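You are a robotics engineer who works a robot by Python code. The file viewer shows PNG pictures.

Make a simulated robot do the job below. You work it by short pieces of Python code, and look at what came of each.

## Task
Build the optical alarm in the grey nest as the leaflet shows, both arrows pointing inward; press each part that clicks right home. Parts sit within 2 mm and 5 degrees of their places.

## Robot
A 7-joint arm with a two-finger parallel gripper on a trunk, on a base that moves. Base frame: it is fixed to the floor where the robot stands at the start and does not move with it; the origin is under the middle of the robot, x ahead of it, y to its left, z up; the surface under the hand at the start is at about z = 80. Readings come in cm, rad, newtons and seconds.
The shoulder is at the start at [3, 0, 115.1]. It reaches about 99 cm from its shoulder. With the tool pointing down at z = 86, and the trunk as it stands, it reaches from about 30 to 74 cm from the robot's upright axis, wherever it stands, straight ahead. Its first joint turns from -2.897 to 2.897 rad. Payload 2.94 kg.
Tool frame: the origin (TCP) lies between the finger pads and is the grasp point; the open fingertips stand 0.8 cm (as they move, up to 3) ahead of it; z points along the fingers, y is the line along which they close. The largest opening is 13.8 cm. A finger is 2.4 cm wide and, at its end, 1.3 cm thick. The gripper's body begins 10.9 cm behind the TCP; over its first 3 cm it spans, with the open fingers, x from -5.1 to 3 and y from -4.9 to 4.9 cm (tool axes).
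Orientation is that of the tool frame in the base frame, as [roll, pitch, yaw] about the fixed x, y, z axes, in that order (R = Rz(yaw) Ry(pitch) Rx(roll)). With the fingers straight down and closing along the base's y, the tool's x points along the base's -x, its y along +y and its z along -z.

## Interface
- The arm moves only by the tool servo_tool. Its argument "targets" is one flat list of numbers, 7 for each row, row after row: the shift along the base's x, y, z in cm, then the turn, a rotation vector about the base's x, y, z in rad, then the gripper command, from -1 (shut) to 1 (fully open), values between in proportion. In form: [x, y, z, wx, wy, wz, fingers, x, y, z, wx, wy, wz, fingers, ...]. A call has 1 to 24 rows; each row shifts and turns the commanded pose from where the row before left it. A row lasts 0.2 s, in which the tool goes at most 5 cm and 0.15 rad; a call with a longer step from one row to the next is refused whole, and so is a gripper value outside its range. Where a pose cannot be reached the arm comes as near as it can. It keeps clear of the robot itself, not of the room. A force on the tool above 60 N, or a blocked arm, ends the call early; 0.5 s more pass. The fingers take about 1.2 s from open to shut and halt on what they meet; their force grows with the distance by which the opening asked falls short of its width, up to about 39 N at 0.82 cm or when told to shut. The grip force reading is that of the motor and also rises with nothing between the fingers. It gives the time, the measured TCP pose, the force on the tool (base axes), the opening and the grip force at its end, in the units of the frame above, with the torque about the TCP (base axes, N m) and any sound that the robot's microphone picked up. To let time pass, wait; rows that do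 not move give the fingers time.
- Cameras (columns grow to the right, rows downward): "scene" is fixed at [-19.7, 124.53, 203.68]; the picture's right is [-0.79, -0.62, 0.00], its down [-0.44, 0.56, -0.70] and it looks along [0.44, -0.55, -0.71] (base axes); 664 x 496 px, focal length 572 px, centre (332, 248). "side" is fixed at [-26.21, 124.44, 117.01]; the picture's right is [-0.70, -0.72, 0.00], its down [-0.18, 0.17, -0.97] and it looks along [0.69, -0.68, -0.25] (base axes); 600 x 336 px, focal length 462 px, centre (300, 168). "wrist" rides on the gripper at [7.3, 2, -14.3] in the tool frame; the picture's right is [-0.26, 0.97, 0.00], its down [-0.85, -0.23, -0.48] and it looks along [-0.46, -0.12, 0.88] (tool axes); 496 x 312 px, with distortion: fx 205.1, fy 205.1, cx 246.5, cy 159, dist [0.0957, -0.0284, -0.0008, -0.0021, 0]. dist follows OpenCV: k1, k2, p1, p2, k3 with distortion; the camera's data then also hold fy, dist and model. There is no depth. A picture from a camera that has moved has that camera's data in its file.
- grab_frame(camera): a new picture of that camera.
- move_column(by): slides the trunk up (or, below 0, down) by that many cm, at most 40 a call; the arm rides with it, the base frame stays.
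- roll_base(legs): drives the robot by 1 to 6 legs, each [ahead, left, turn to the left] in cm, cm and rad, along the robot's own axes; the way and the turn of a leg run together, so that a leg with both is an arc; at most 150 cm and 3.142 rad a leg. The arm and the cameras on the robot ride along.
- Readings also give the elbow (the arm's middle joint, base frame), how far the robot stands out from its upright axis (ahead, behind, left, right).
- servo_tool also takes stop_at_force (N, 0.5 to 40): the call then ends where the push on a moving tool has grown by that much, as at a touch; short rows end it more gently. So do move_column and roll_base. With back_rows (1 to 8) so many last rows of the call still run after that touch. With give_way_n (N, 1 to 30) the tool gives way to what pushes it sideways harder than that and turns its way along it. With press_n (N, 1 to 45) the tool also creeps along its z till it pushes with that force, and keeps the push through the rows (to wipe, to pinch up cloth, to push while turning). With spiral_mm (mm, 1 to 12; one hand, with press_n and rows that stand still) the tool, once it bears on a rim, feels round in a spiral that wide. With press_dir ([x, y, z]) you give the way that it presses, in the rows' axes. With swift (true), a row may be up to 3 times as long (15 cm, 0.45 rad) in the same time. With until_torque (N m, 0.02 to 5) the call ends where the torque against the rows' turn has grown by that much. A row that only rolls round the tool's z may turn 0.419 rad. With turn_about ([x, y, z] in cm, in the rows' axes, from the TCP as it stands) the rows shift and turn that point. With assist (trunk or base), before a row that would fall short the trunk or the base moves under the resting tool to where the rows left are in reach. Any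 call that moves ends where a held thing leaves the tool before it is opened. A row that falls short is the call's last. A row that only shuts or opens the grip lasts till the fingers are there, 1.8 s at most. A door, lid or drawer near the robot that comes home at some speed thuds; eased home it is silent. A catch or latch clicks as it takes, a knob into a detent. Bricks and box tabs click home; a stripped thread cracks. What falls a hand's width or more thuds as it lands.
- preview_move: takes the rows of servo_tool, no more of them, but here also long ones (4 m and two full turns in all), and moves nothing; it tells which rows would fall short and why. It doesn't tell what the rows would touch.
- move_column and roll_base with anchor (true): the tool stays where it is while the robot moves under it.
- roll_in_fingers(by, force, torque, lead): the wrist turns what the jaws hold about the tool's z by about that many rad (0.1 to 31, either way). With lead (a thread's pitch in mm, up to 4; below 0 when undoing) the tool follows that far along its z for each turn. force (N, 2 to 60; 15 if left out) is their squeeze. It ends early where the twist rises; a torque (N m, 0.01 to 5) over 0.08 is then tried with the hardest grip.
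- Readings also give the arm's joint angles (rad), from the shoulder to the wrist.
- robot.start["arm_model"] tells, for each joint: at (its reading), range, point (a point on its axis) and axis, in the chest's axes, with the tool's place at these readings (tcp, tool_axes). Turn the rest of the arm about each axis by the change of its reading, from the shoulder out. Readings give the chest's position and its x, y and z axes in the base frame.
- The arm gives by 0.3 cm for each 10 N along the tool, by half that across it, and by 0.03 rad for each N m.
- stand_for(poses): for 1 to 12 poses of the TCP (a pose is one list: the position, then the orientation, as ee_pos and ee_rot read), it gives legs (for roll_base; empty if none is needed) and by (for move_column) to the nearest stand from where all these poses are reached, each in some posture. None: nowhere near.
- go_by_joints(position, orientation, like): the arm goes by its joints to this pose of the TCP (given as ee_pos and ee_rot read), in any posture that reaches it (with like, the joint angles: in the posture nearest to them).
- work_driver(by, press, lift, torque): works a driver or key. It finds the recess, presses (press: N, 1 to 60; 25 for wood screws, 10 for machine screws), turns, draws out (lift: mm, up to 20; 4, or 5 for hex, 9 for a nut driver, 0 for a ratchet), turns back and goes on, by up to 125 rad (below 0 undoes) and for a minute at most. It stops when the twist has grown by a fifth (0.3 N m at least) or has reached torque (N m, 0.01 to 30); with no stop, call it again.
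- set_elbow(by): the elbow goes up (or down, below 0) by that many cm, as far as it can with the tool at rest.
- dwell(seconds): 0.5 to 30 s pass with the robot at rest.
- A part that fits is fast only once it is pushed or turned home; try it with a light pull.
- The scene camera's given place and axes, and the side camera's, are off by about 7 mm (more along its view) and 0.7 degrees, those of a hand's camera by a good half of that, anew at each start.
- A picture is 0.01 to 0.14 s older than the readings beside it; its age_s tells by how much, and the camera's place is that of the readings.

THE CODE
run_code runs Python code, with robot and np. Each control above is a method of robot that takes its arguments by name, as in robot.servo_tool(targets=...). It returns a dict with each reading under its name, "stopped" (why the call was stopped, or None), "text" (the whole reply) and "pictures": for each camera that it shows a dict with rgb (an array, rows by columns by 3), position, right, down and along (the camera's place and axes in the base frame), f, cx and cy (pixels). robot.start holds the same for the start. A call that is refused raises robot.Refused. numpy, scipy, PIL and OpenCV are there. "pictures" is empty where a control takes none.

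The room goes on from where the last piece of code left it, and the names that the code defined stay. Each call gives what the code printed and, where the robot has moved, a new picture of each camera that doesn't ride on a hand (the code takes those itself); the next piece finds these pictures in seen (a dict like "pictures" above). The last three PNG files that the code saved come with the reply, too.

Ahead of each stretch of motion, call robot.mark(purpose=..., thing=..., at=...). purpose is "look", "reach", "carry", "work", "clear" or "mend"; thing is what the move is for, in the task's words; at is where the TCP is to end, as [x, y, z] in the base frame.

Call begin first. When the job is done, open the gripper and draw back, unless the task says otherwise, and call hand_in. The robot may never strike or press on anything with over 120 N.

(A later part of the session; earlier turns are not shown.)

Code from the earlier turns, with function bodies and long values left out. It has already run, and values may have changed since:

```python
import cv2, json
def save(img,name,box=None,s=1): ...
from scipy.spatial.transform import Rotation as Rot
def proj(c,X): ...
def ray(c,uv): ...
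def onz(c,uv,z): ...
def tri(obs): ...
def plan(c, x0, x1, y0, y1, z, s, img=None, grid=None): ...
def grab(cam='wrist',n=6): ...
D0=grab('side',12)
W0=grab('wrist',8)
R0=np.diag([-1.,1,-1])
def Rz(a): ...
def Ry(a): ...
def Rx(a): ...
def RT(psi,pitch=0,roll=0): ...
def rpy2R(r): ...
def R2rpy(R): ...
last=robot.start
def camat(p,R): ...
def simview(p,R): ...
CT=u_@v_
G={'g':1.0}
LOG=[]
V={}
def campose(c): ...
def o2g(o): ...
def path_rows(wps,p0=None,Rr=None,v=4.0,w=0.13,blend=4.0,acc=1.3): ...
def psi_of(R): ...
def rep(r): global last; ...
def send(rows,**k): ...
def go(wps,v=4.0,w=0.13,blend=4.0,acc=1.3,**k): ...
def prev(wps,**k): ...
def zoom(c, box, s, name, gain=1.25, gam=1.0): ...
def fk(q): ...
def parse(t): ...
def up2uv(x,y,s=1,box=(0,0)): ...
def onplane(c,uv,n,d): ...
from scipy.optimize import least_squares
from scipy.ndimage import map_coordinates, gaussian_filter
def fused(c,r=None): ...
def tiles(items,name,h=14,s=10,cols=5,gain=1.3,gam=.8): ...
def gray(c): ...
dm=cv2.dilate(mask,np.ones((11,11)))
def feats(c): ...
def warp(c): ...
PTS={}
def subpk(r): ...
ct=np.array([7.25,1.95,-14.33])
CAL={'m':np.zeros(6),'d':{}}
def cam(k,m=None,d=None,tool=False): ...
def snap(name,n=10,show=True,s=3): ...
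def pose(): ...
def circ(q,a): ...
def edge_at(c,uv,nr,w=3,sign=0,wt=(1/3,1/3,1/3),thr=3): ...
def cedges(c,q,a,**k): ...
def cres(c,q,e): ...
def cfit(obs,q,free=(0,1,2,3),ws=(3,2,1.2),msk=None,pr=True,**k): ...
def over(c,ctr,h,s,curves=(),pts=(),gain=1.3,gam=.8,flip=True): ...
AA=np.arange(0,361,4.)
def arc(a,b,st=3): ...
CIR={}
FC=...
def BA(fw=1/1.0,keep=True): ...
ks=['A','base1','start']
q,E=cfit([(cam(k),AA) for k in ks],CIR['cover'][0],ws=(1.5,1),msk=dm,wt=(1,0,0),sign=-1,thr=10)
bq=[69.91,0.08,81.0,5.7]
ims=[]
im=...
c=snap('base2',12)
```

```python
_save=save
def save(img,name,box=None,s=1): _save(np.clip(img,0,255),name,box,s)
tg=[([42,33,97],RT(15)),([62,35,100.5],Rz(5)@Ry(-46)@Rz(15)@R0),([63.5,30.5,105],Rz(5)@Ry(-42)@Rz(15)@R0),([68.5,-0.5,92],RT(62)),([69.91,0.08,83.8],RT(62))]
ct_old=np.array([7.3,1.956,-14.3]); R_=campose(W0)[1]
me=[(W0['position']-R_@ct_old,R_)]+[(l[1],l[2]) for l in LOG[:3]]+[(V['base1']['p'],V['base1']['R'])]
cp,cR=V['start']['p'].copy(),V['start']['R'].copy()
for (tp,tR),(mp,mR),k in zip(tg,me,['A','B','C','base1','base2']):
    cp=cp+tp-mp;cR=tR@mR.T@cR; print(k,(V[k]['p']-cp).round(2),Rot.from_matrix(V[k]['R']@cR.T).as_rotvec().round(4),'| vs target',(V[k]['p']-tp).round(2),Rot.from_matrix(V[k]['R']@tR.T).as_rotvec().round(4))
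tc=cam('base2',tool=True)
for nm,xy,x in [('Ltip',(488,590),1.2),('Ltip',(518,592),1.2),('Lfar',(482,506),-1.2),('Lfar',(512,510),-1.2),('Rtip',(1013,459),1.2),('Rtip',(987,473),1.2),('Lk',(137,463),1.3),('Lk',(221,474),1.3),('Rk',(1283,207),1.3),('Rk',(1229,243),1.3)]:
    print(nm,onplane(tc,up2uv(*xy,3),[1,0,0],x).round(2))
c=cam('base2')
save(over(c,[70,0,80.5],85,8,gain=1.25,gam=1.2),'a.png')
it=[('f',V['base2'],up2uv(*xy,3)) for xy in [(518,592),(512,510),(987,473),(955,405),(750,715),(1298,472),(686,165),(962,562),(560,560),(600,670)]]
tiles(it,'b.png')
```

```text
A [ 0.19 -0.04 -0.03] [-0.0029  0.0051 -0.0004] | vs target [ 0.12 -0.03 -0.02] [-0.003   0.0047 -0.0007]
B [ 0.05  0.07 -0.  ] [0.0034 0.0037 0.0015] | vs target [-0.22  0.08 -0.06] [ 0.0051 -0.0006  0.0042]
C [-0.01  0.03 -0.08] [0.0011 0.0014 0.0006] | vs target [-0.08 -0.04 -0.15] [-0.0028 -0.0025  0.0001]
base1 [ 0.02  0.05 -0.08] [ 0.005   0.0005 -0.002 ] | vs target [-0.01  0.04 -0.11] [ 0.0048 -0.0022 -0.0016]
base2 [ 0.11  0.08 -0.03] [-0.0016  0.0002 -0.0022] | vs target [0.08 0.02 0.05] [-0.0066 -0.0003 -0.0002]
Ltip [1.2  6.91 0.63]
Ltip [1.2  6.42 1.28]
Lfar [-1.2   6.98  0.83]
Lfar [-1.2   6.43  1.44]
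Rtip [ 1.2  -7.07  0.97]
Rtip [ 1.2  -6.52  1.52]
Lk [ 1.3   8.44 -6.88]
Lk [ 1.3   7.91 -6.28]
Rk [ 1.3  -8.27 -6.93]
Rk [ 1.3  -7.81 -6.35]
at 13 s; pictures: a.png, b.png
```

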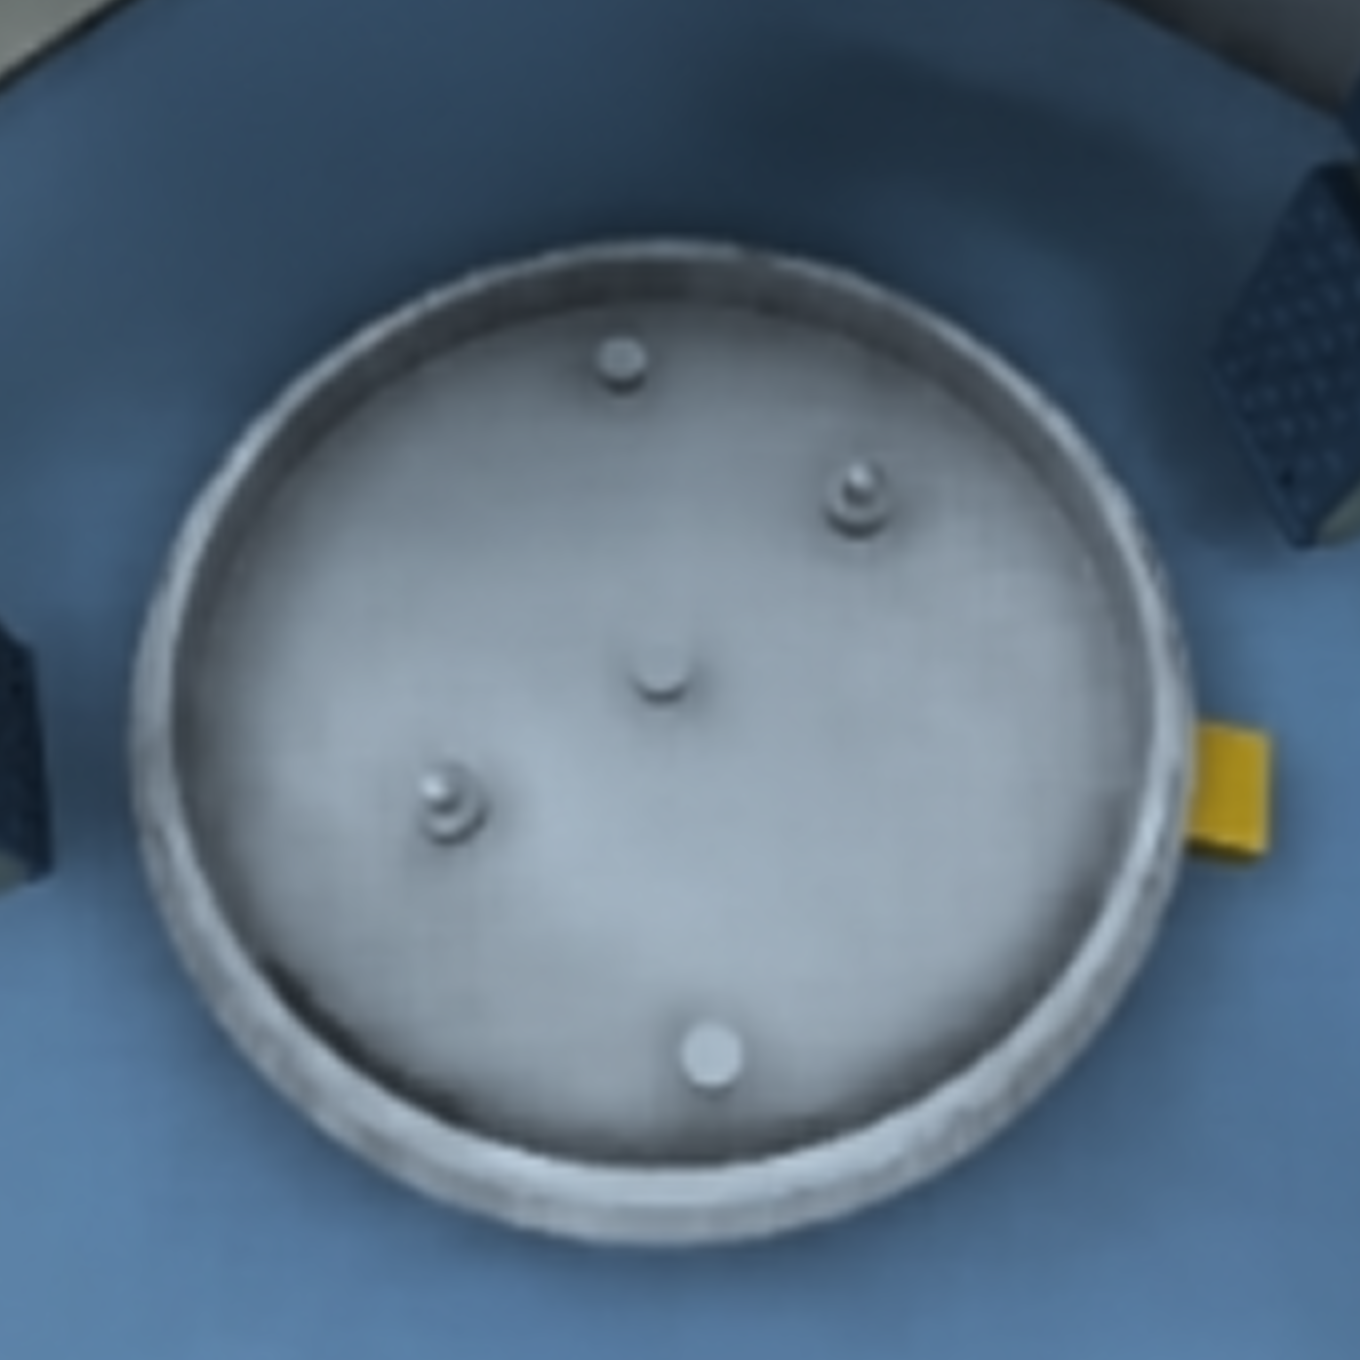

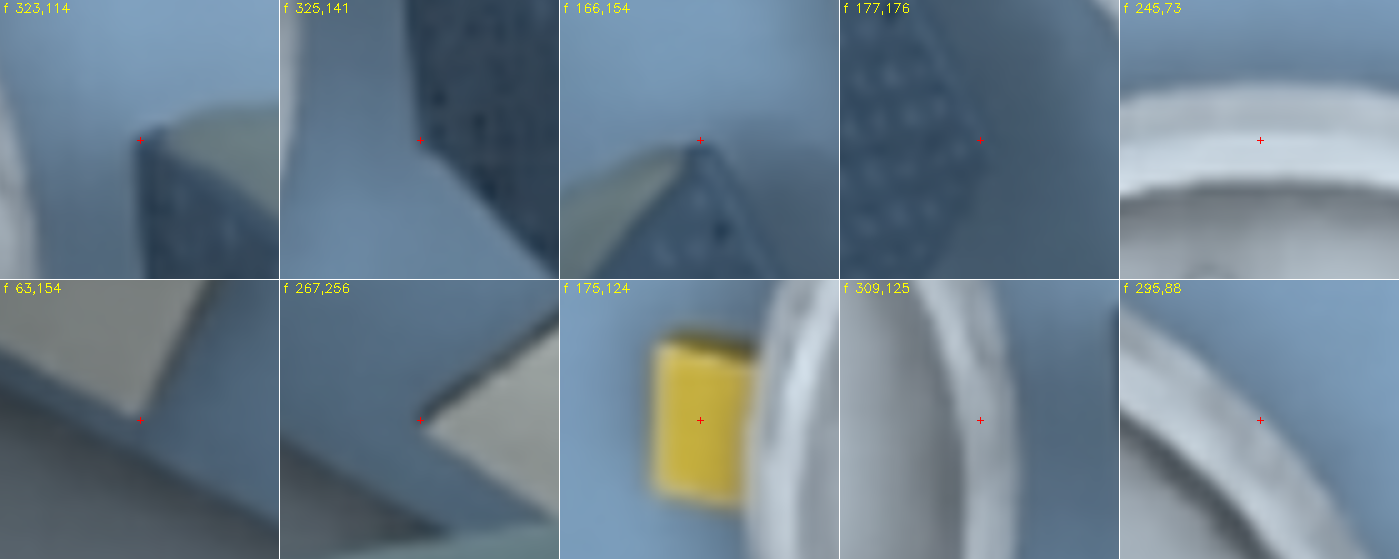

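```python
def tip(op): return -3+np.sqrt(36-(op/2-2.27)**2)
CMD={'p':cp.copy(),'R':cR.copy()}
ks=['base1','base2','start','A','C']
def fm(k):
    return None
obs=[(cam('base1'),AA),(cam('base2'),AA),(cam('start'),arc(-170,30)),(cam('A'),arc(160,290)),(cam('C'),arc(-50,60))]
q,E=cfit(obs,[69.91,.08,81.05,5.5],ws=(1.5,1),sign=1,thr=4); CIR['basein']=(q,dict(zip(ks,E)))
qo,Eo=cfit([(cam('base1'),arc(130,310)),(cam('base2'),arc(150,300))],[69.91,.08,80.4,5.95],ws=(2,1),sign=-1,wt=(1,0,0),thr=4)
qf,Ef=cfit([(cam('base2'),arc(-20,110)),(cam('C'),arc(-50,40)),(cam('start'),arc(-40,40))],[q[0],q[1],80.3,5.5],free=(2,3),ws=(2,1),sign=-1,thr=3)
PTS['fbb']['base2']=(62.7,153.8)
def o2uv(c,ctr,h,s,x,y,flip=True):
    uv=np.round(proj(c,ctr)); sg=-1 if flip else 1
    return uv+sg*((np.array([x,y])+.5)/s-h)
c=cam('base2')
for n,xy in [('p0',(660,665)),('p2',(621,358)),('p3',(711,1054))]: PTS[n]['base2']=o2uv(c,[70,0,80.5],85,8,*xy)
tabs=[o2uv(c,[70,0,80.5],85,8,*xy) for xy in [(1269,729),(1268,853),(1252,868)]]
pins=[o2uv(c,[70,0,80.5],85,8,*xy) for xy in [(862,474),(437,783),(857,503),(450,803)]]
BA(); c=cam('base2'); q=CIR['basein'][0]
for z in (80.4,80.5,80.6): 
    T=onz(c,np.array(tabs[:2]),z); m=T.mean(0)-q[:3]; print(z,T.round(2).tolist(),np.degrees(np.arctan2(m[1],m[0])),onz(c,tabs[2],80).round(2))
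print(onz(c,np.array(pins[:2]),81.1)-q[:3],onz(c,np.array(pins[2:]),80.6)-q[:3])
save(over(c,[70,0,80.5],85,8,[circ(q,AA),circ(qo,AA),circ(qf,AA)]),'a.png')
im=np.hstack([cv2.resize(D0['rgb'][145:175,350:390]*1.3,None,fx=18,fy=18,interpolation=cv2.INTER_CUBIC),cv2.resize(D0['rgb'][183:213,385:425]*2,None,fx=18,fy=18,interpolation=cv2.INTER_CUBIC)])
save(im,'b.png')
```

```text
circle [69.85   0.128 81.212  5.321] n [91, 91, 63, 34, 30] med 0.20
circle [70.076  0.349 80.016  6.123] n [57, 50] med 0.21
circle [69.85   0.128 80.067  5.505] n [44, 22, 27] med 0.20
mount [-0.118 -0.004  0.251] [-0.0059 -0.0052  0.0025] sd [0.044 0.043 0.052] [0.0011 0.0014 0.001 ] cost 47.5 1131
finger res [-0.8 -0.8 -0.5  0.4  0.8  0.4  0.1 -0. ]
{'orange': [54.67, -3.01, 81.25, 2.9], 'cover': [42.7, 9.27, 81.55, 5.99], 'basein': [69.88, 0.14, 81.28, 5.32]}
{'fbb': [83.13, -10.1, 80.32], 'shole': [45.67, 11.66, 81.6], 'p0': [69.92, 0.11, 80.64], 'p1': [73.16, 0.14, 81.22], 'p2': [72.41, 3.53, 80.71], 'p3': [67.37, -3.25, 80.64]}
{'A': [-0.02, 0.05, 0.0, 0.1, 0.6, -0.2], 'B': [-0.0, -0.05, -0.03, -0.6, 0.2, -0.5], 'C': [-0.01, -0.0, 0.05, 0.3, -0.1, 0.2], 'base1': [0.02, 0.01, 0.01, 0.3, -0.0, 0.5], 'base2': [-0.02, -0.02, -0.04, -0.1, -0.0, -0.1], 'start': [0.04, 0.01, 0.0, 0.2, -0.8, -0.4]}
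80.4 [[74.4, -4.96, 80.4], [73.23, -5.8, 80.4]] -54.54712650054639 [73.16 -5.8  80.  ]
80.5 [[74.34, -4.96, 80.5], [73.19, -5.79, 80.5]] -54.89378651600158 [73.16 -5.8  80.  ]
80.6 [[74.29, -4.96, 80.6], [73.14, -5.79, 80.6]] -55.24354589507131 [73.16 -5.8  80.  ]
[[ 3.28893266  0.02121529 -0.18474704]
 [-2.76795882  0.53604005 -0.18474704]] [[ 3.19922943 -0.05336952 -0.68474704]
 [-2.74404597  0.43785911 -0.68474704]]
at 13 s; pictures: a.png, b.png
```

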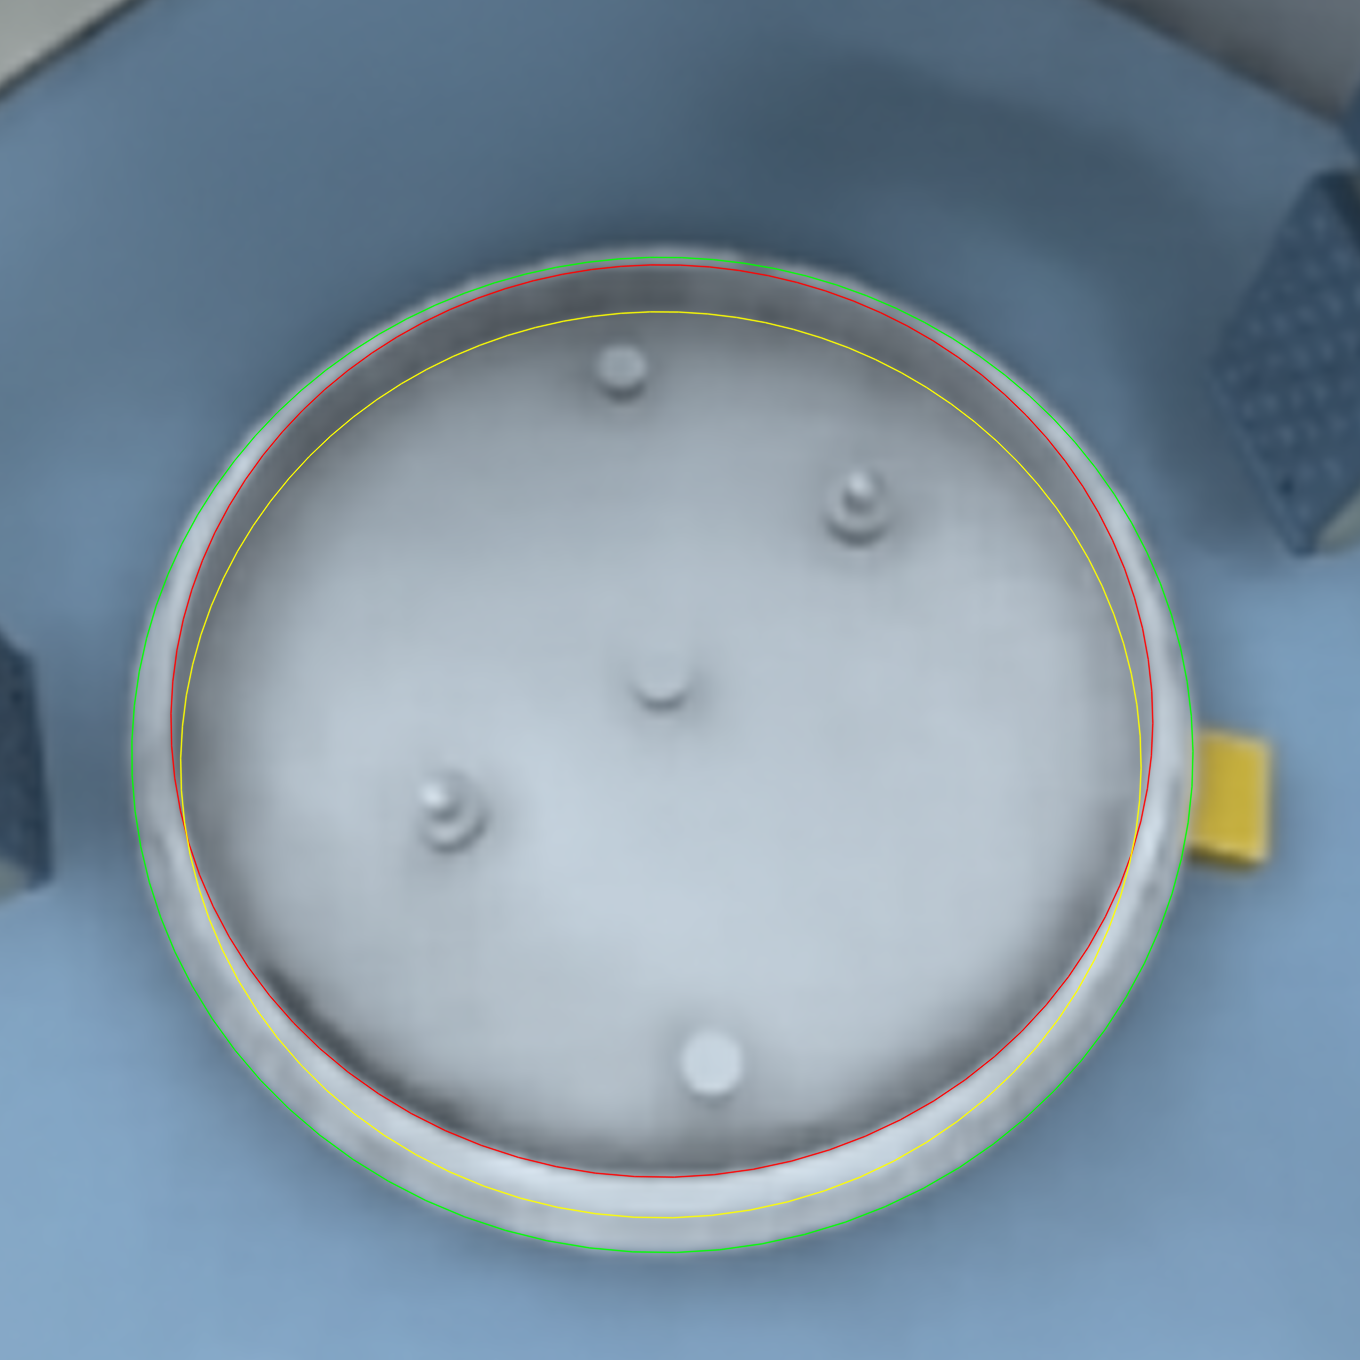

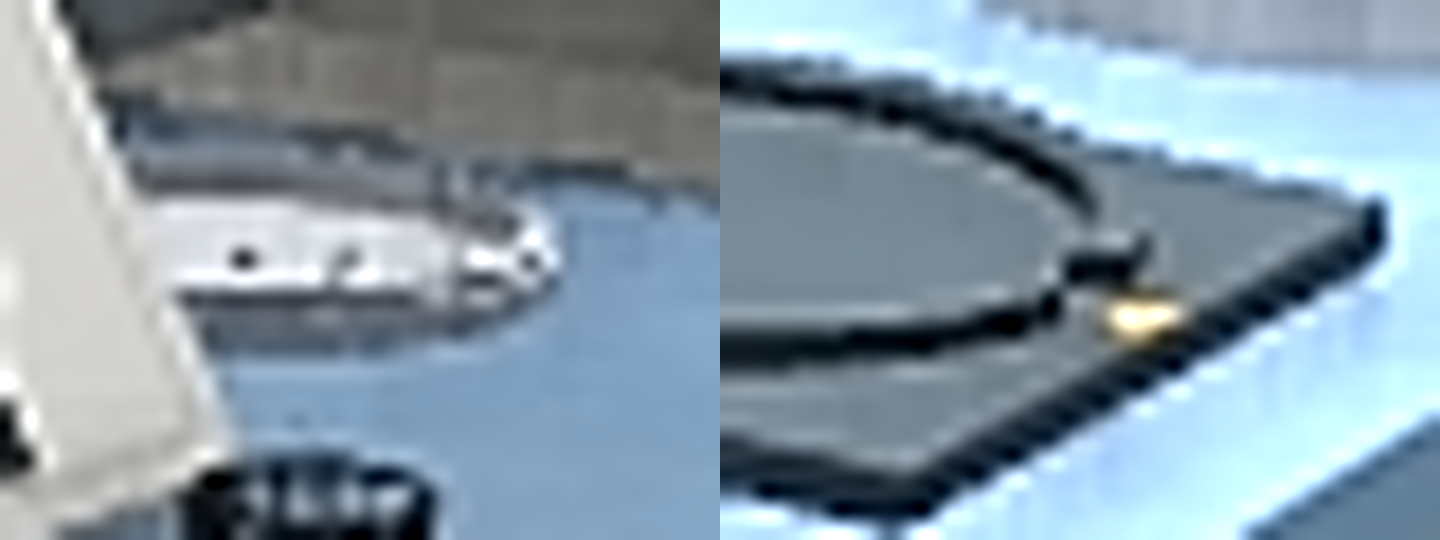

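```python
def send(rows,reset=False,**k):
    rows=np.asarray(rows,float)
    for i in range(0,len(rows),24):
        rr=rows[i:i+24]
        r=robot.servo_tool(targets=[float(x) for x in rr.ravel()],**k); G['g']=float(rr[-1,6])
        for x in rr: CMD['p']=CMD['p']+x[:3]; CMD['R']=Rot.from_rotvec(x[3:6]).as_matrix()@CMD['R']
        if r['stopped']: break
    rep(r); p,R=pose()
    print('  meas-cmd',(p-CMD['p']).round(2),Rot.from_matrix(R@CMD['R'].T).as_rotvec().round(4))
    if r['stopped'] or reset: CMD['p'],CMD['R']=p,R
    return r
def rows_to(wps,**k): return path_rows(wps,CMD['p'],CMD['R'],**k)
def still(op=None,n=1): return np.array([[0,0,0,0,0,0,G['g'] if op is None else o2g(op)]]*n,float)
def go(wps,v=4.0,w=0.13,blend=4.0,acc=1.3,then=None,**k):
    rows=rows_to(wps,v=v,w=w,blend=blend,acc=acc)
    if then is not None: rows=np.vstack([rows,then])
    return send(rows,**k)
def prev(wps,**k):
    rows=rows_to(wps,**k); n=len(rows)
    if n>24:
        rows=rows_to(wps,v=4*n/20,w=.13*n/20,acc=5)
    print(n,'rows',robot.preview_move(targets=[float(x) for x in rows[:24].ravel()])['text'])
robot.mark(purpose='reach',thing='white base of the optical alarm',at=[69.9,0.1,82.6])
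go([([69.88-.07,0.13-.06,82.62],RT(62))],then=np.vstack([still(),still(10.8,2)]))
c=snap('base3')
```

```text
t 14.3 stop None | p [70.02  0.13 82.72] read [69.96, 0.1, 82.73] psi 62.03 z [-4.0e-04 -4.3e-03 -1.0e+00] F [0.2, 0.6, 4.4] T [0.0, 0.08, 0.02] op 11.23 gf 19.3 
  q [0.152, 1.246, 0.375, 0.874, -0.408, 1.082, -0.908]
  > mean force: [-0.1, 0.0, 2.01]
  > joints allow a turn about the tool's z of: [4.363, -2.269]
  meas-cmd [0.21 0.06 0.1 ] [-0.0043  0.0004  0.0005]
at 14 s; pictures: scene, side, w.png
```

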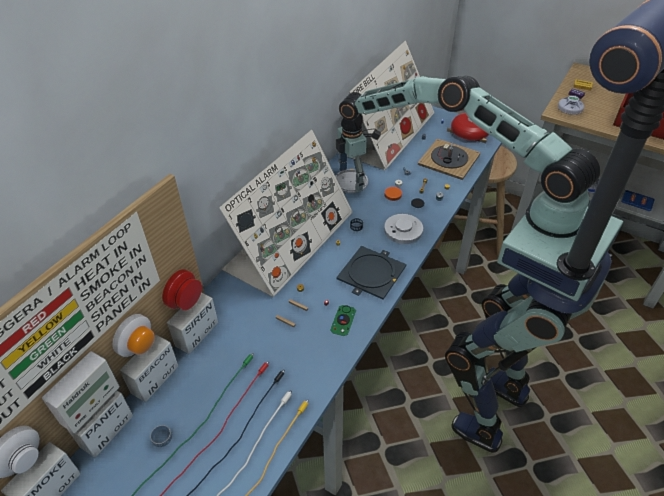

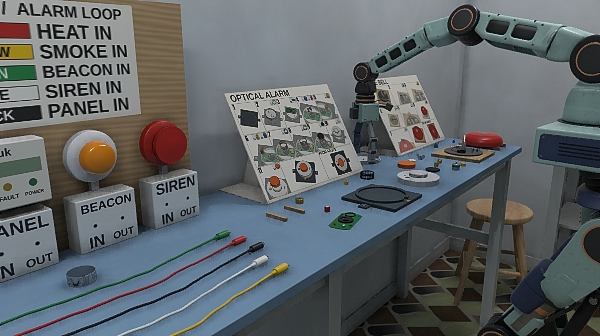

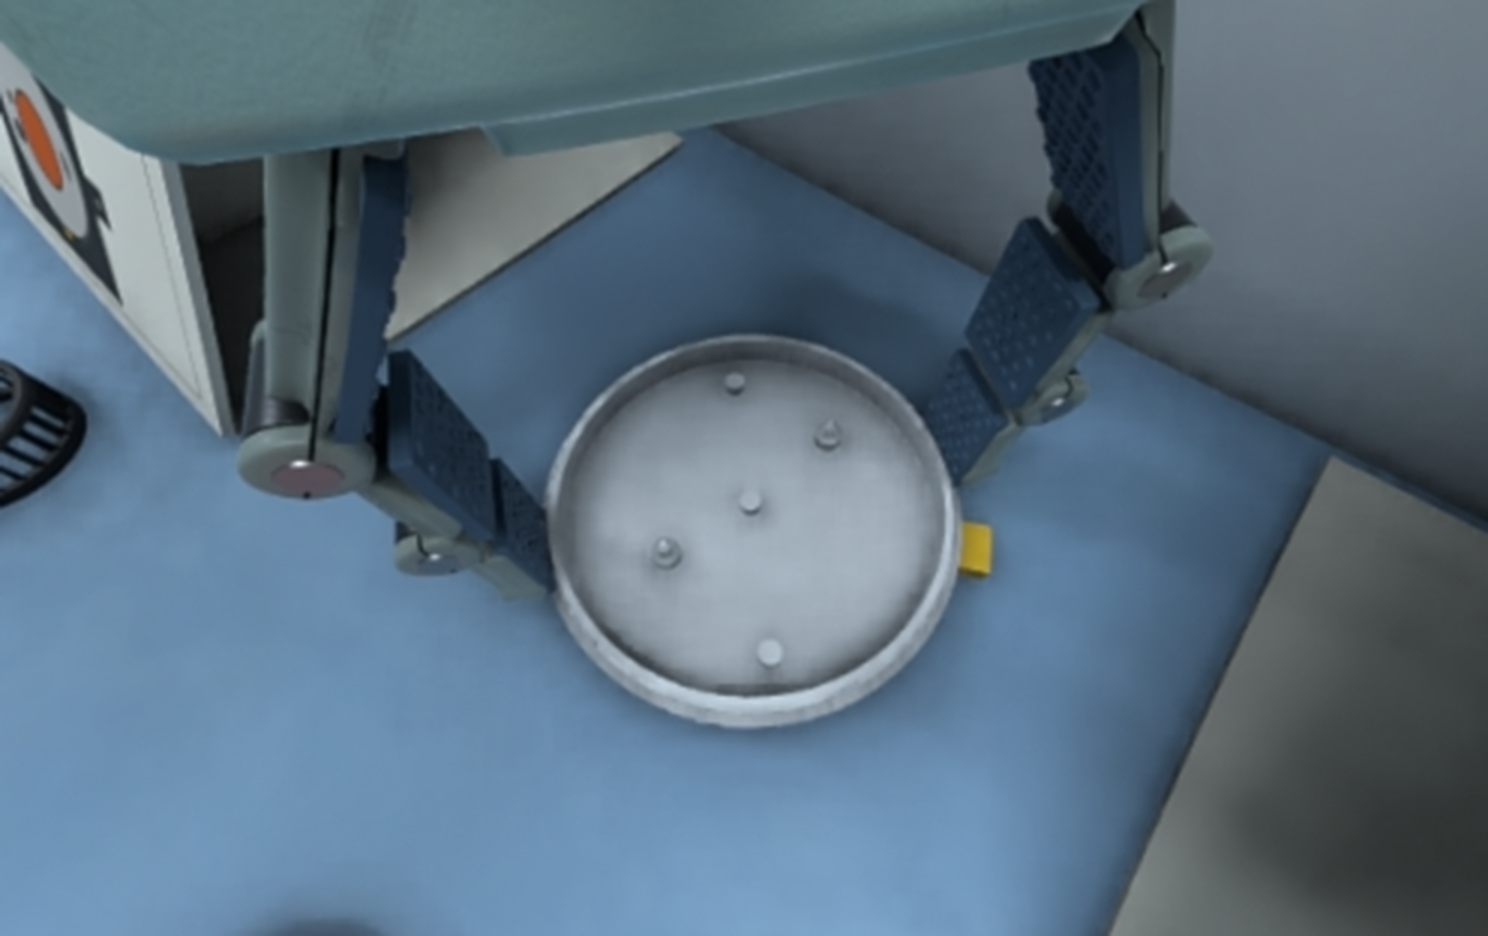

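```python
W=[([69.3,0.1,89],RT(62)),([53,3,90.5],RT(15)),([40.3,29.95,88.5],RT(-56)),([40.25,29.95,85.2],RT(-56))]
prev(W)
robot.mark(purpose='carry',thing='white base into the grey nest',at=[40.3,29.95,83.5])
go(W); c=snap('base4')
save(plan(c,30,50,18,41,80.8,55,img=c['rgb']*1.6,grid=1),'a.png')
```

```text
22 rows every row is in reach
t 18.8 stop stopped in row 21: the held thing left the tool; the commanded pose is now the measured one | p [40.51 29.77 87.51] read [40.46, 29.75, 87.55] psi -55.84 z [-0.001  -0.0021 -1.    ] F [-0.3, -0.2, 0.0] T [-0.02, 0.02, 0.0] op 10.68 gf 0.1 
  q [-0.717, 0.667, -0.058, 1.861, 0.061, 0.618, 1.597]
  > joints allow a turn about the tool's z of: [2.269, -5.585]
  > stopped in row 21: the held thing left the tool; the commanded pose is now the measured one
  meas-cmd [ 0.26 -0.18  2.31] [-0.0021  0.001   0.0027]
at 19 s; pictures: scene, side, w.png, a.png
```

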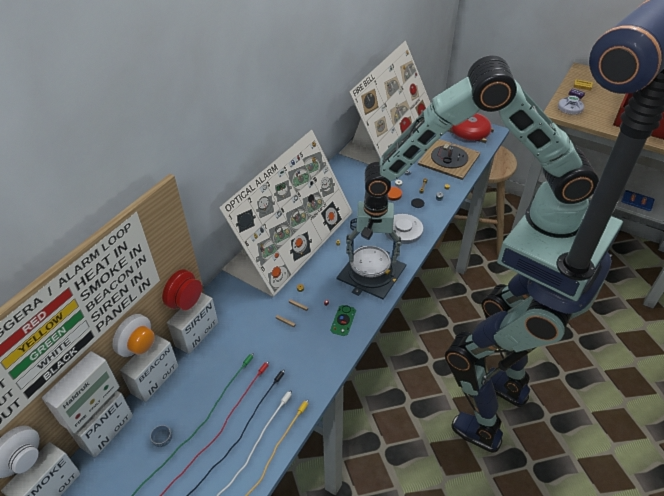

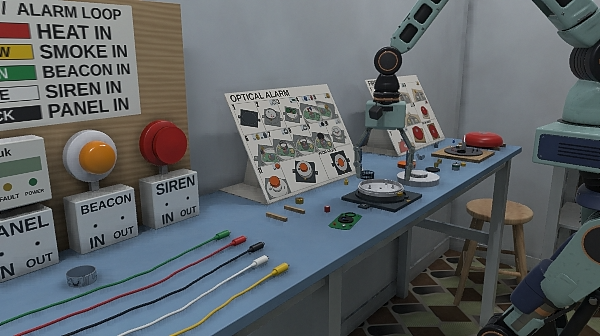

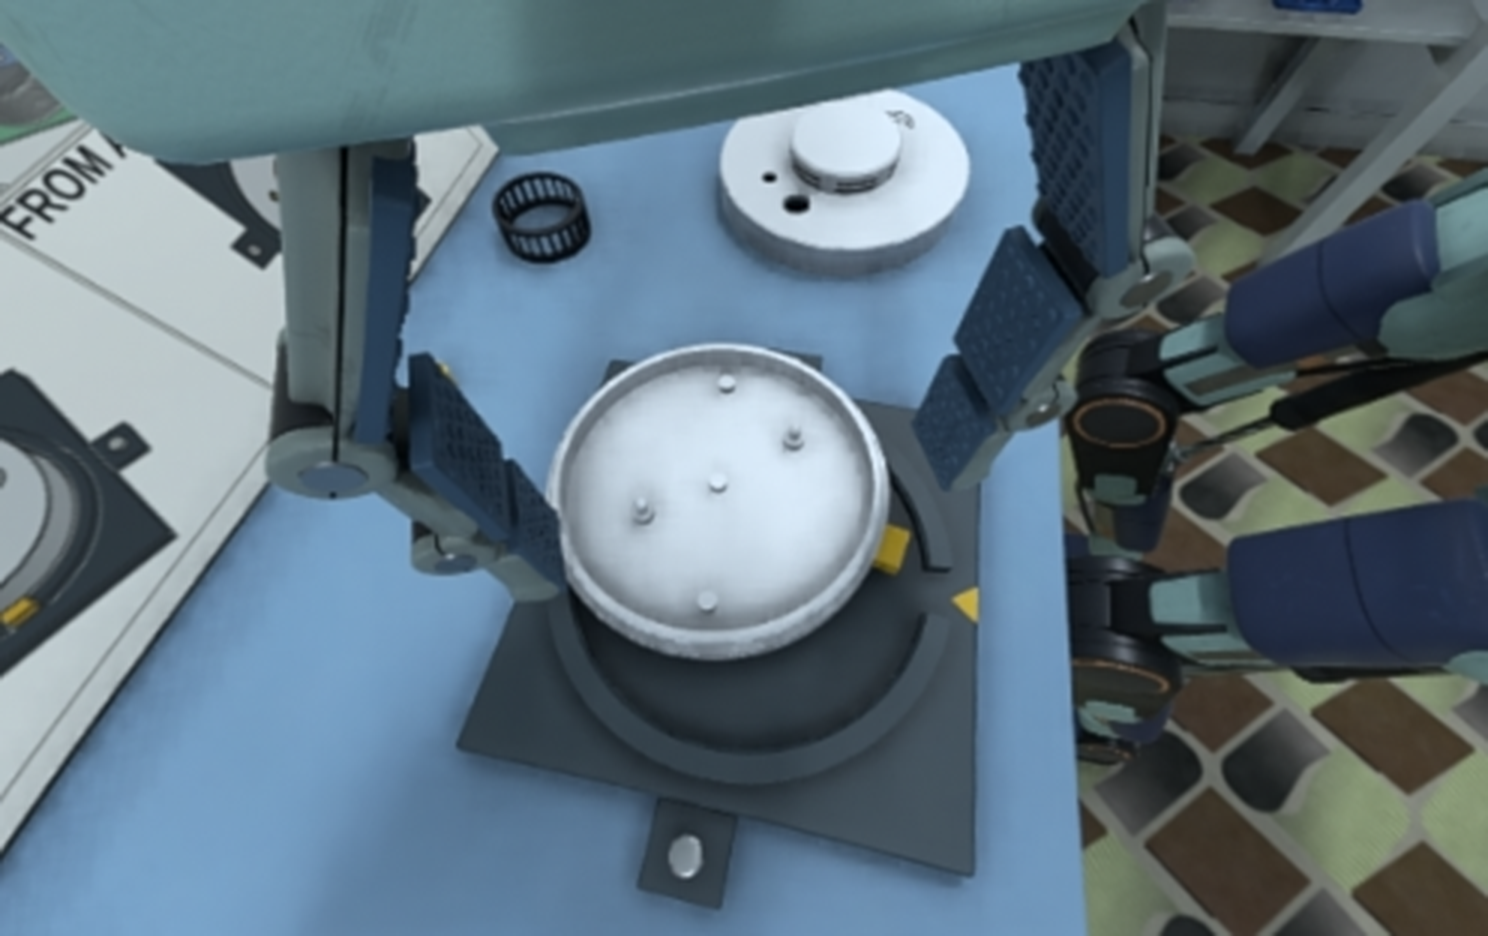

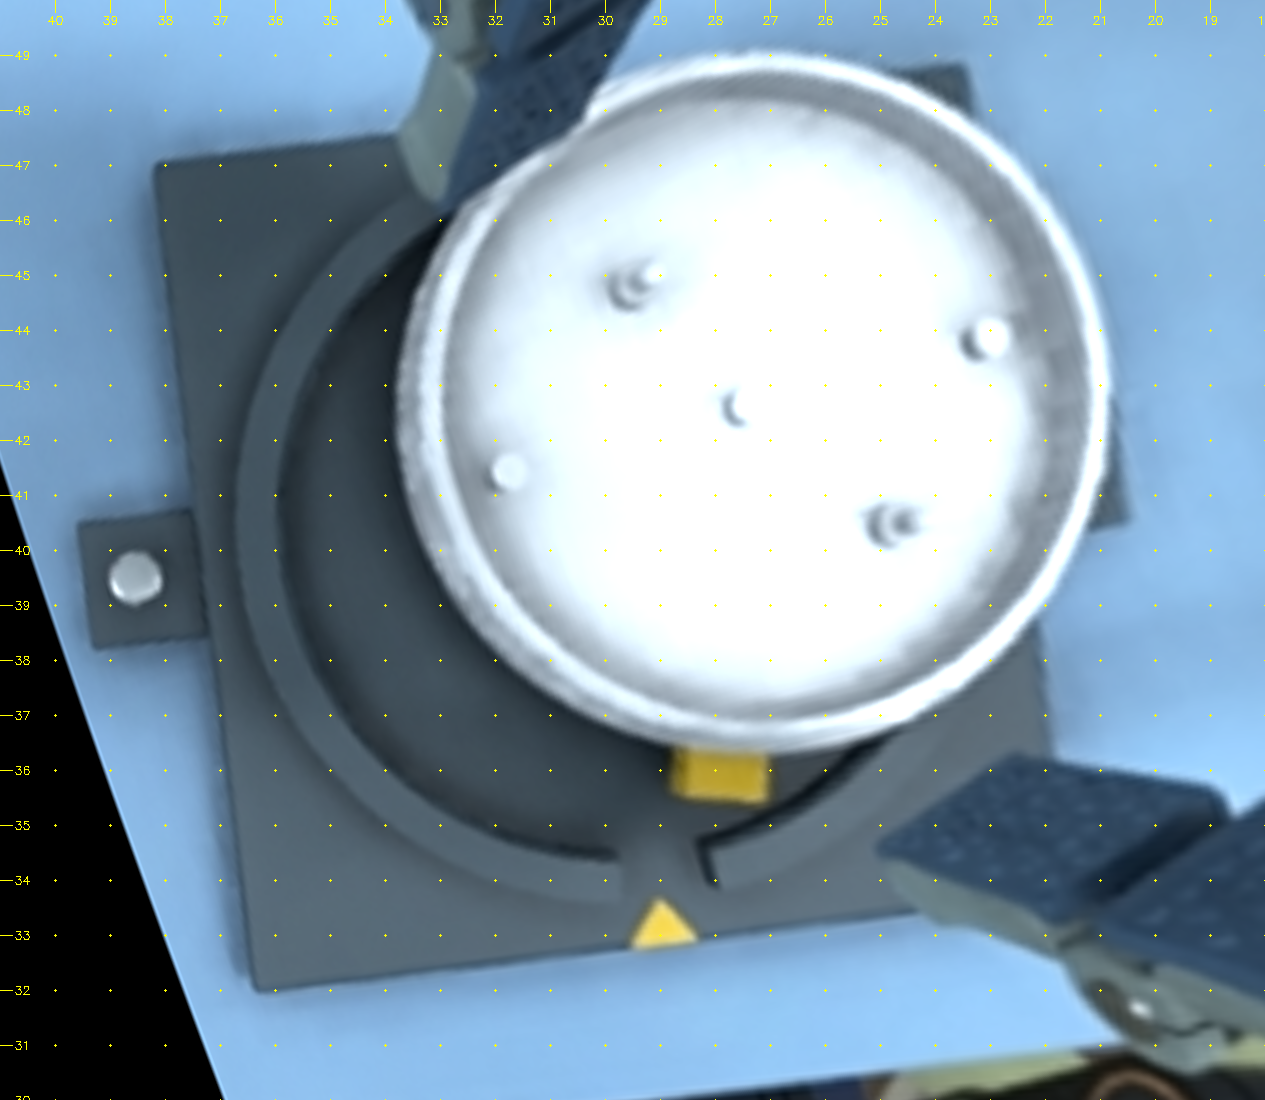

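```python
c=cam('base4')
def npt(a,b,z=80.8,N=None):
    N=N or NEST; R=Rz(N['a']); return np.array([N['x'],N['y'],0])+R@np.array([a,b,0])+[0,0,z]
NEST={'x':40.33,'y':29.95,'a':6.85}
it=[]
for lab,X in [('c1',npt(7.5,7.5)),('c2',npt(-7.5,7.5)),('c3',npt(7.5,-7.5)),('tri',npt(-7.2,0)),('scr',npt(0,8.7))]:
    it.append((lab,cam('A'),proj(cam('A'),X)))
for lab,X in [('c1',npt(7.5,7.5)),('c2',npt(-7.5,7.5)),('c3',npt(7.5,-7.5)),('tri',npt(-7.2,0)),('scr',npt(0,8.7)),('sh',CAL['X']['shole']),('h',[43.85,13.05,81.55])]:
    it.append((lab,c,proj(c,X)))
tiles(it,'a.png',gain=1.1)
save(over(c,[42.3,28,82],75,9,gain=1.0,gam=1.3),'b.png')
D1=grab('side',12); save(cv2.resize(D1['rgb'][160:215,335:430]*1.4,None,fx=15,fy=15,interpolation=cv2.INTER_CUBIC),'c.png')
```

```text
at 19 s; pictures: a.png, b.png, c.png
```

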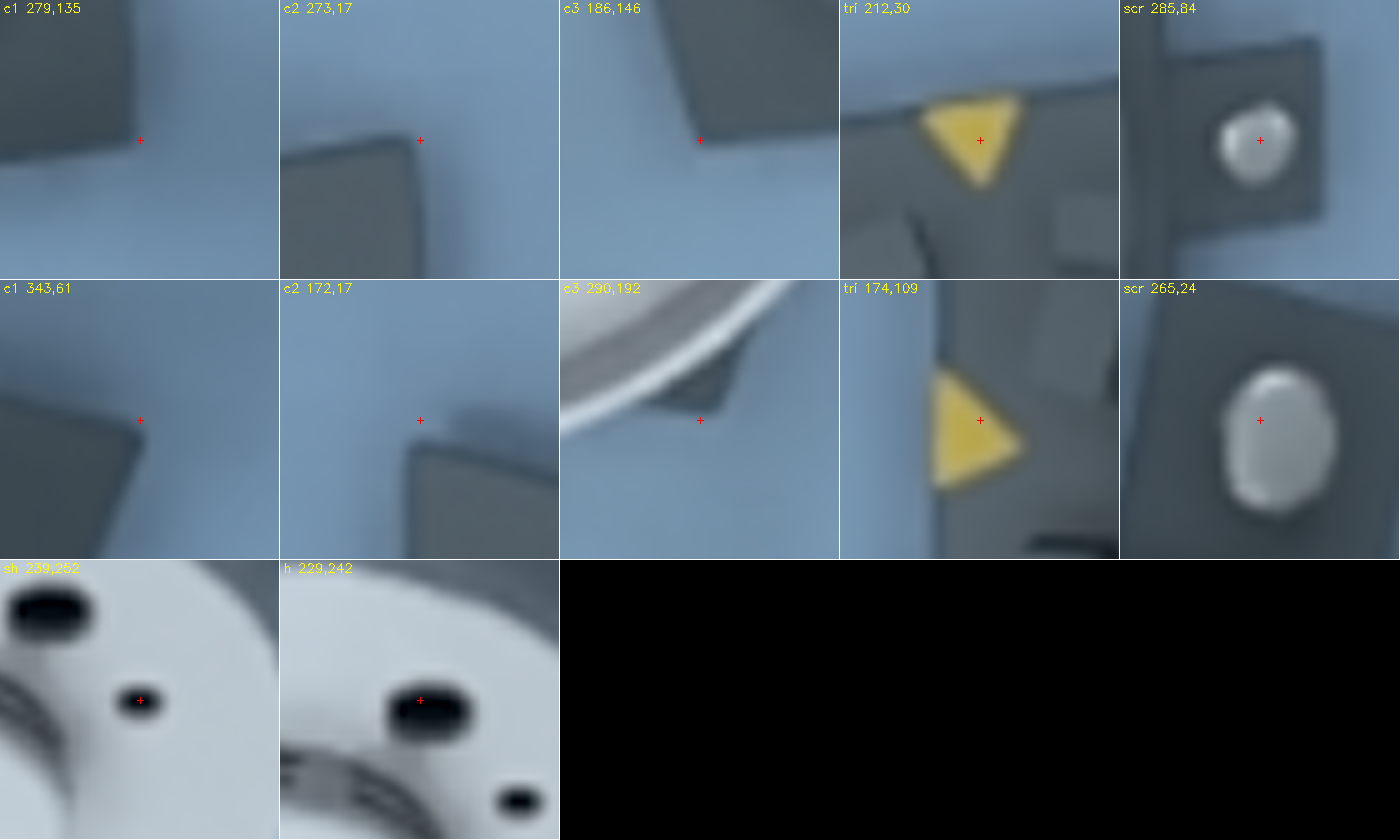

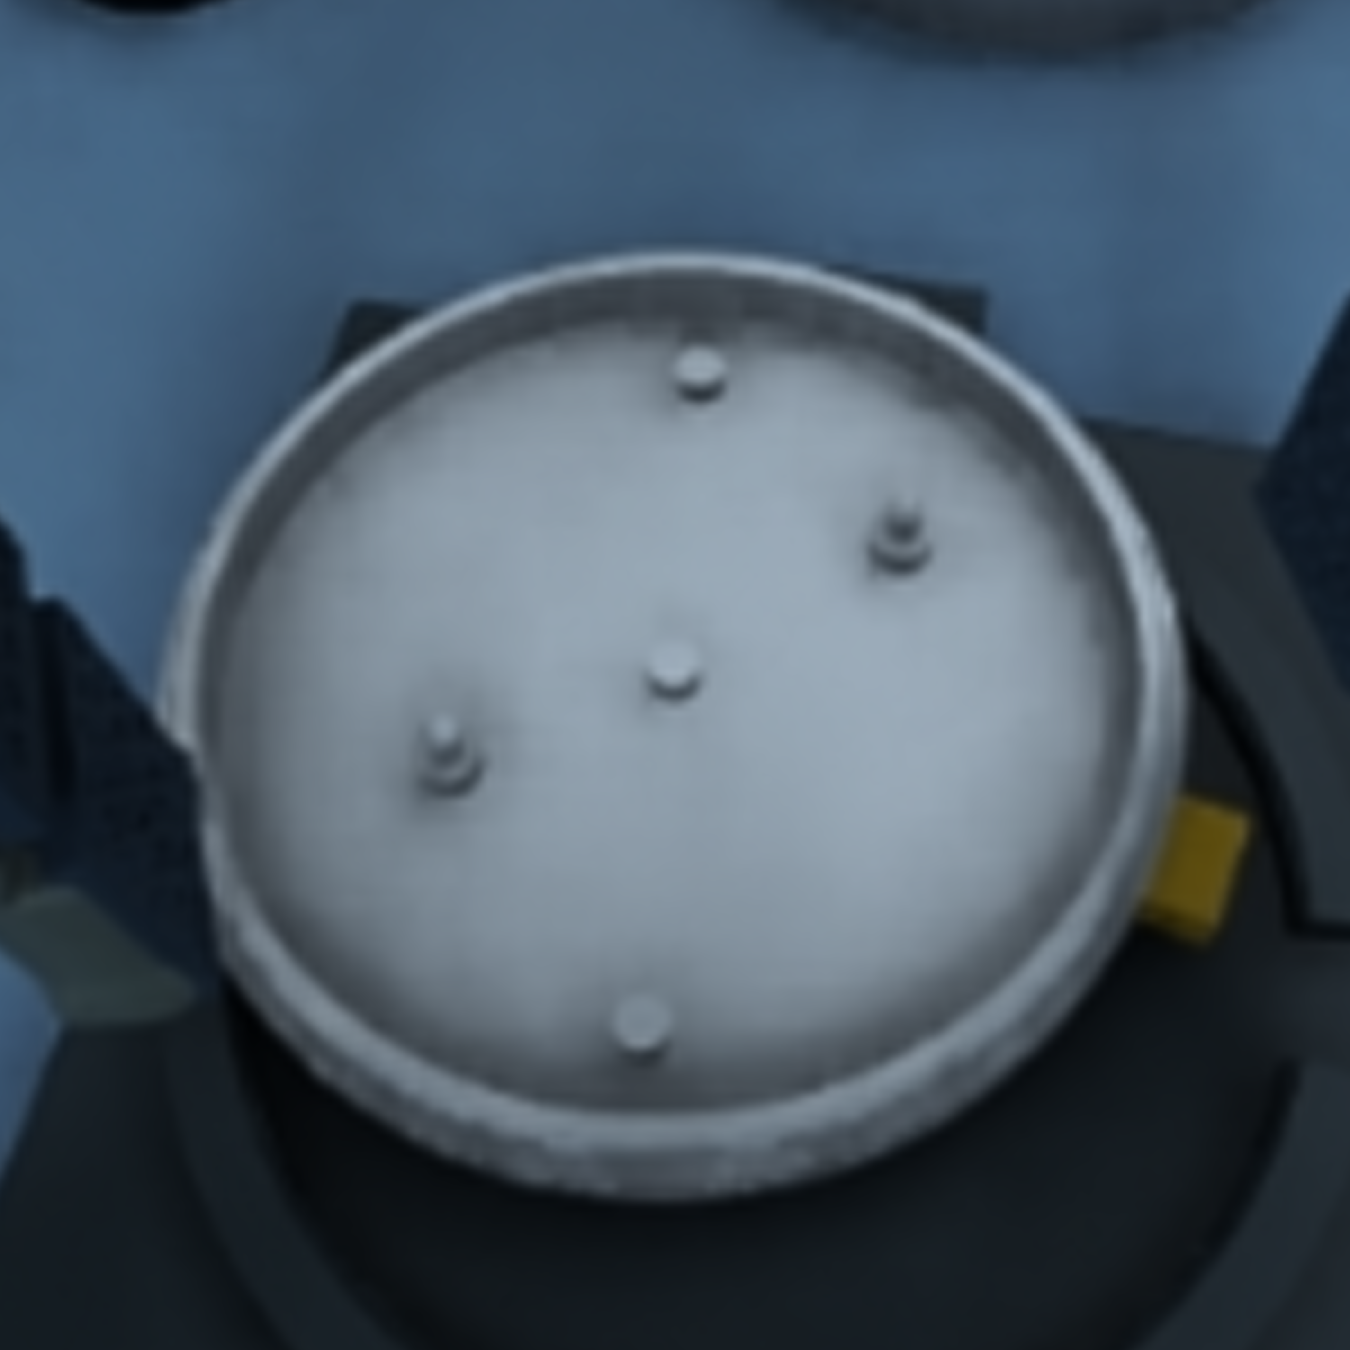

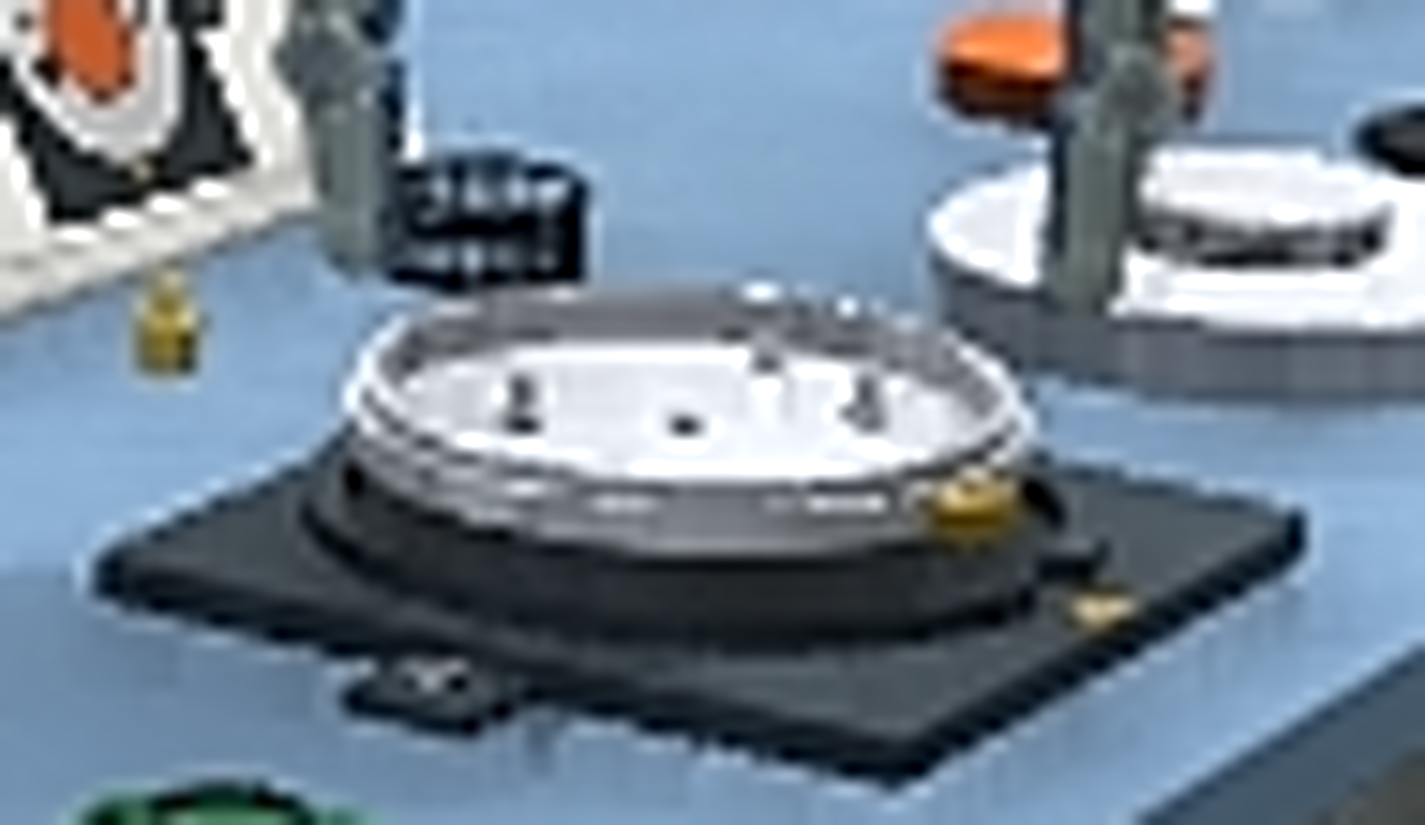

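```python
c=cam('base4'); ctr=[42.3,28,82]
bp={n:o2uv(c,ctr,75,9,*xy) for n,xy in dict(p0=(674,661),p2=(701,366),p3=(640,1022),t1=(1252,816),t2=(1222,928),q1=(903,500),q4=(441,725),s1=(900,538),s4=(450,757)).items()}
PTS.update({'c1':{'A':(278.4,135.4),'base4':(343.6,62.3)},'c2':{'A':(272.3,16.2),'base4':(170.8,18.7)},'c3':{'A':(185.9,146.7),'base4':(292.2,191.4)},'tri':{'A':(211.4,29.0),'base4':(172.2,110.4)}})
PTS['shole']['base4']=(239.0,252.3)
for n,kw in (('cover',dict(wt=(1,0,0),sign=-1,thr=10)),):
    e=cedges(c,CIR[n][0],arc(-10,220),w=1.5,**kw); CIR[n][1]['base4']=e
BA()
cA=cam('A');c=cam('base4')
# ring: inner top edge (far side is a dark wall), outer top edge
qi,Ei=cfit([(cA,arc(-110,60)),(c,arc(197,230)),(c,arc(140,175))],[40.35,29.9,81.3,6.1],ws=(1.5,1),sign=1,thr=2)
qo,Eo=cfit([(cA,arc(60,170)),(cA,arc(200,290)),(c,arc(40,170))],[40.35,29.9,81.3,6.85],ws=(2,1),sign=-1,thr=1)
qb,Eb=cfit([(c,arc(50,370))],[42.3,28,82.5,5.32],ws=(4,2,1),free=(0,1,2),sign=1,thr=4)
for n,uv in bp.items():
    X=onz(c,uv,qb[2]-(0.0 if n[0]=='q' else .63)); d=X-qb[:3]; print(n,X.round(2),d[:2].round(2),np.degrees(np.arctan2(d[1],d[0])).round(1),np.hypot(*d[:2]).round(2))
save(np.hstack([over(cA,[40.3,30,81],70,5,[circ(qi,AA),circ(qo,AA)],[Ei[0],Eo[0],Eo[1]],gain=2),over(c,[40.3,30,81],87.5,4,[circ(qi,AA),circ(qo,AA),circ(qb,AA)],[Ei[1],Ei[2],Eo[2]],gain=1.5)]),'a.png')
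it=[('f',V['base4'],up2uv(*xy,3)) for xy in [(562,590),(557,512),(945,490),(913,427)]]+[('f',V['base3'],up2uv(*xy,3)) for xy in [(552,590),(548,512),(957,485),(920,415)]]
tiles(it,'b.png',cols=4,gain=1.8)
```

```text
mount [-0.128 -0.021  0.257] [-0.0061 -0.0049  0.0025] sd [0.037 0.037 0.049] [0.001  0.0012 0.0009] cost 50.6 1232
finger res [-0.6 -0.8 -0.4  0.3  0.9  0.4  0.2 -0. ]
{'orange': [54.68, -3.02, 81.25, 2.9], 'cover': [42.71, 9.27, 81.56, 5.99], 'basein': [69.89, 0.14, 81.28, 5.32]}
{'fbb': [83.14, -10.1, 80.32], 'shole': [45.69, 11.65, 81.61], 'p0': [69.93, 0.1, 80.64], 'p1': [73.16, 0.13, 81.22], 'p2': [72.42, 3.52, 80.71], 'p3': [67.38, -3.26, 80.63], 'c1': [46.89, 38.18, 80.97], 'c2': [31.88, 36.38, 80.65], 'c3': [48.97, 23.32, 80.5], 'tri': [33.12, 29.04, 81.04]}
{'A': [-0.01, 0.05, 0.01, 0.0, 0.5, -0.3], 'B': [-0.0, -0.05, -0.03, -0.6, 0.2, -0.6], 'C': [-0.01, -0.0, 0.05, 0.3, -0.1, 0.2], 'base1': [0.02, 0.01, 0.02, 0.3, -0.0, 0.5], 'base2': [-0.02, -0.02, -0.03, -0.1, -0.0, -0.1], 'base4': [-0.01, 0.0, -0.02, 0.2, 0.0, 0.2], 'start': [0.04, 0.01, 0.0, 0.2, -0.9, -0.4]}
circle [40.448 29.943 81.611  6.008] n [57, 12, 12] med 0.10
circle [40.521 29.921 81.525  6.79 ] n [37, 31, 44] med 0.09
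circle [42.308 28.02  82.843  5.32 ] n [107] med 0.09
p0 [42.31 27.98 82.21] [ 0.01 -0.04] -81.6 0.04
p2 [43.44 23.9  82.21] [ 1.13 -4.12] -74.6 4.27
p3 [41.19 32.08 82.21] [-1.12  4.06] 105.4 4.22
t1 [35.58 27.72 82.21] [-6.73 -0.3 ] -177.4 6.74
t2 [35.62 29.09 82.21] [-6.68  1.07] 170.9 6.77
q1 [40.34 25.39 82.84] [-1.97 -2.63] -126.8 3.29
q4 [44.36 29.83 82.84] [2.05 1.81] 41.5 2.74
s1 [40.29 25.53 82.21] [-2.02 -2.49] -129.1 3.2
s4 [44.31 29.94 82.21] [2.   1.92] 43.7 2.77
at 19 s; pictures: a.png, b.png
```

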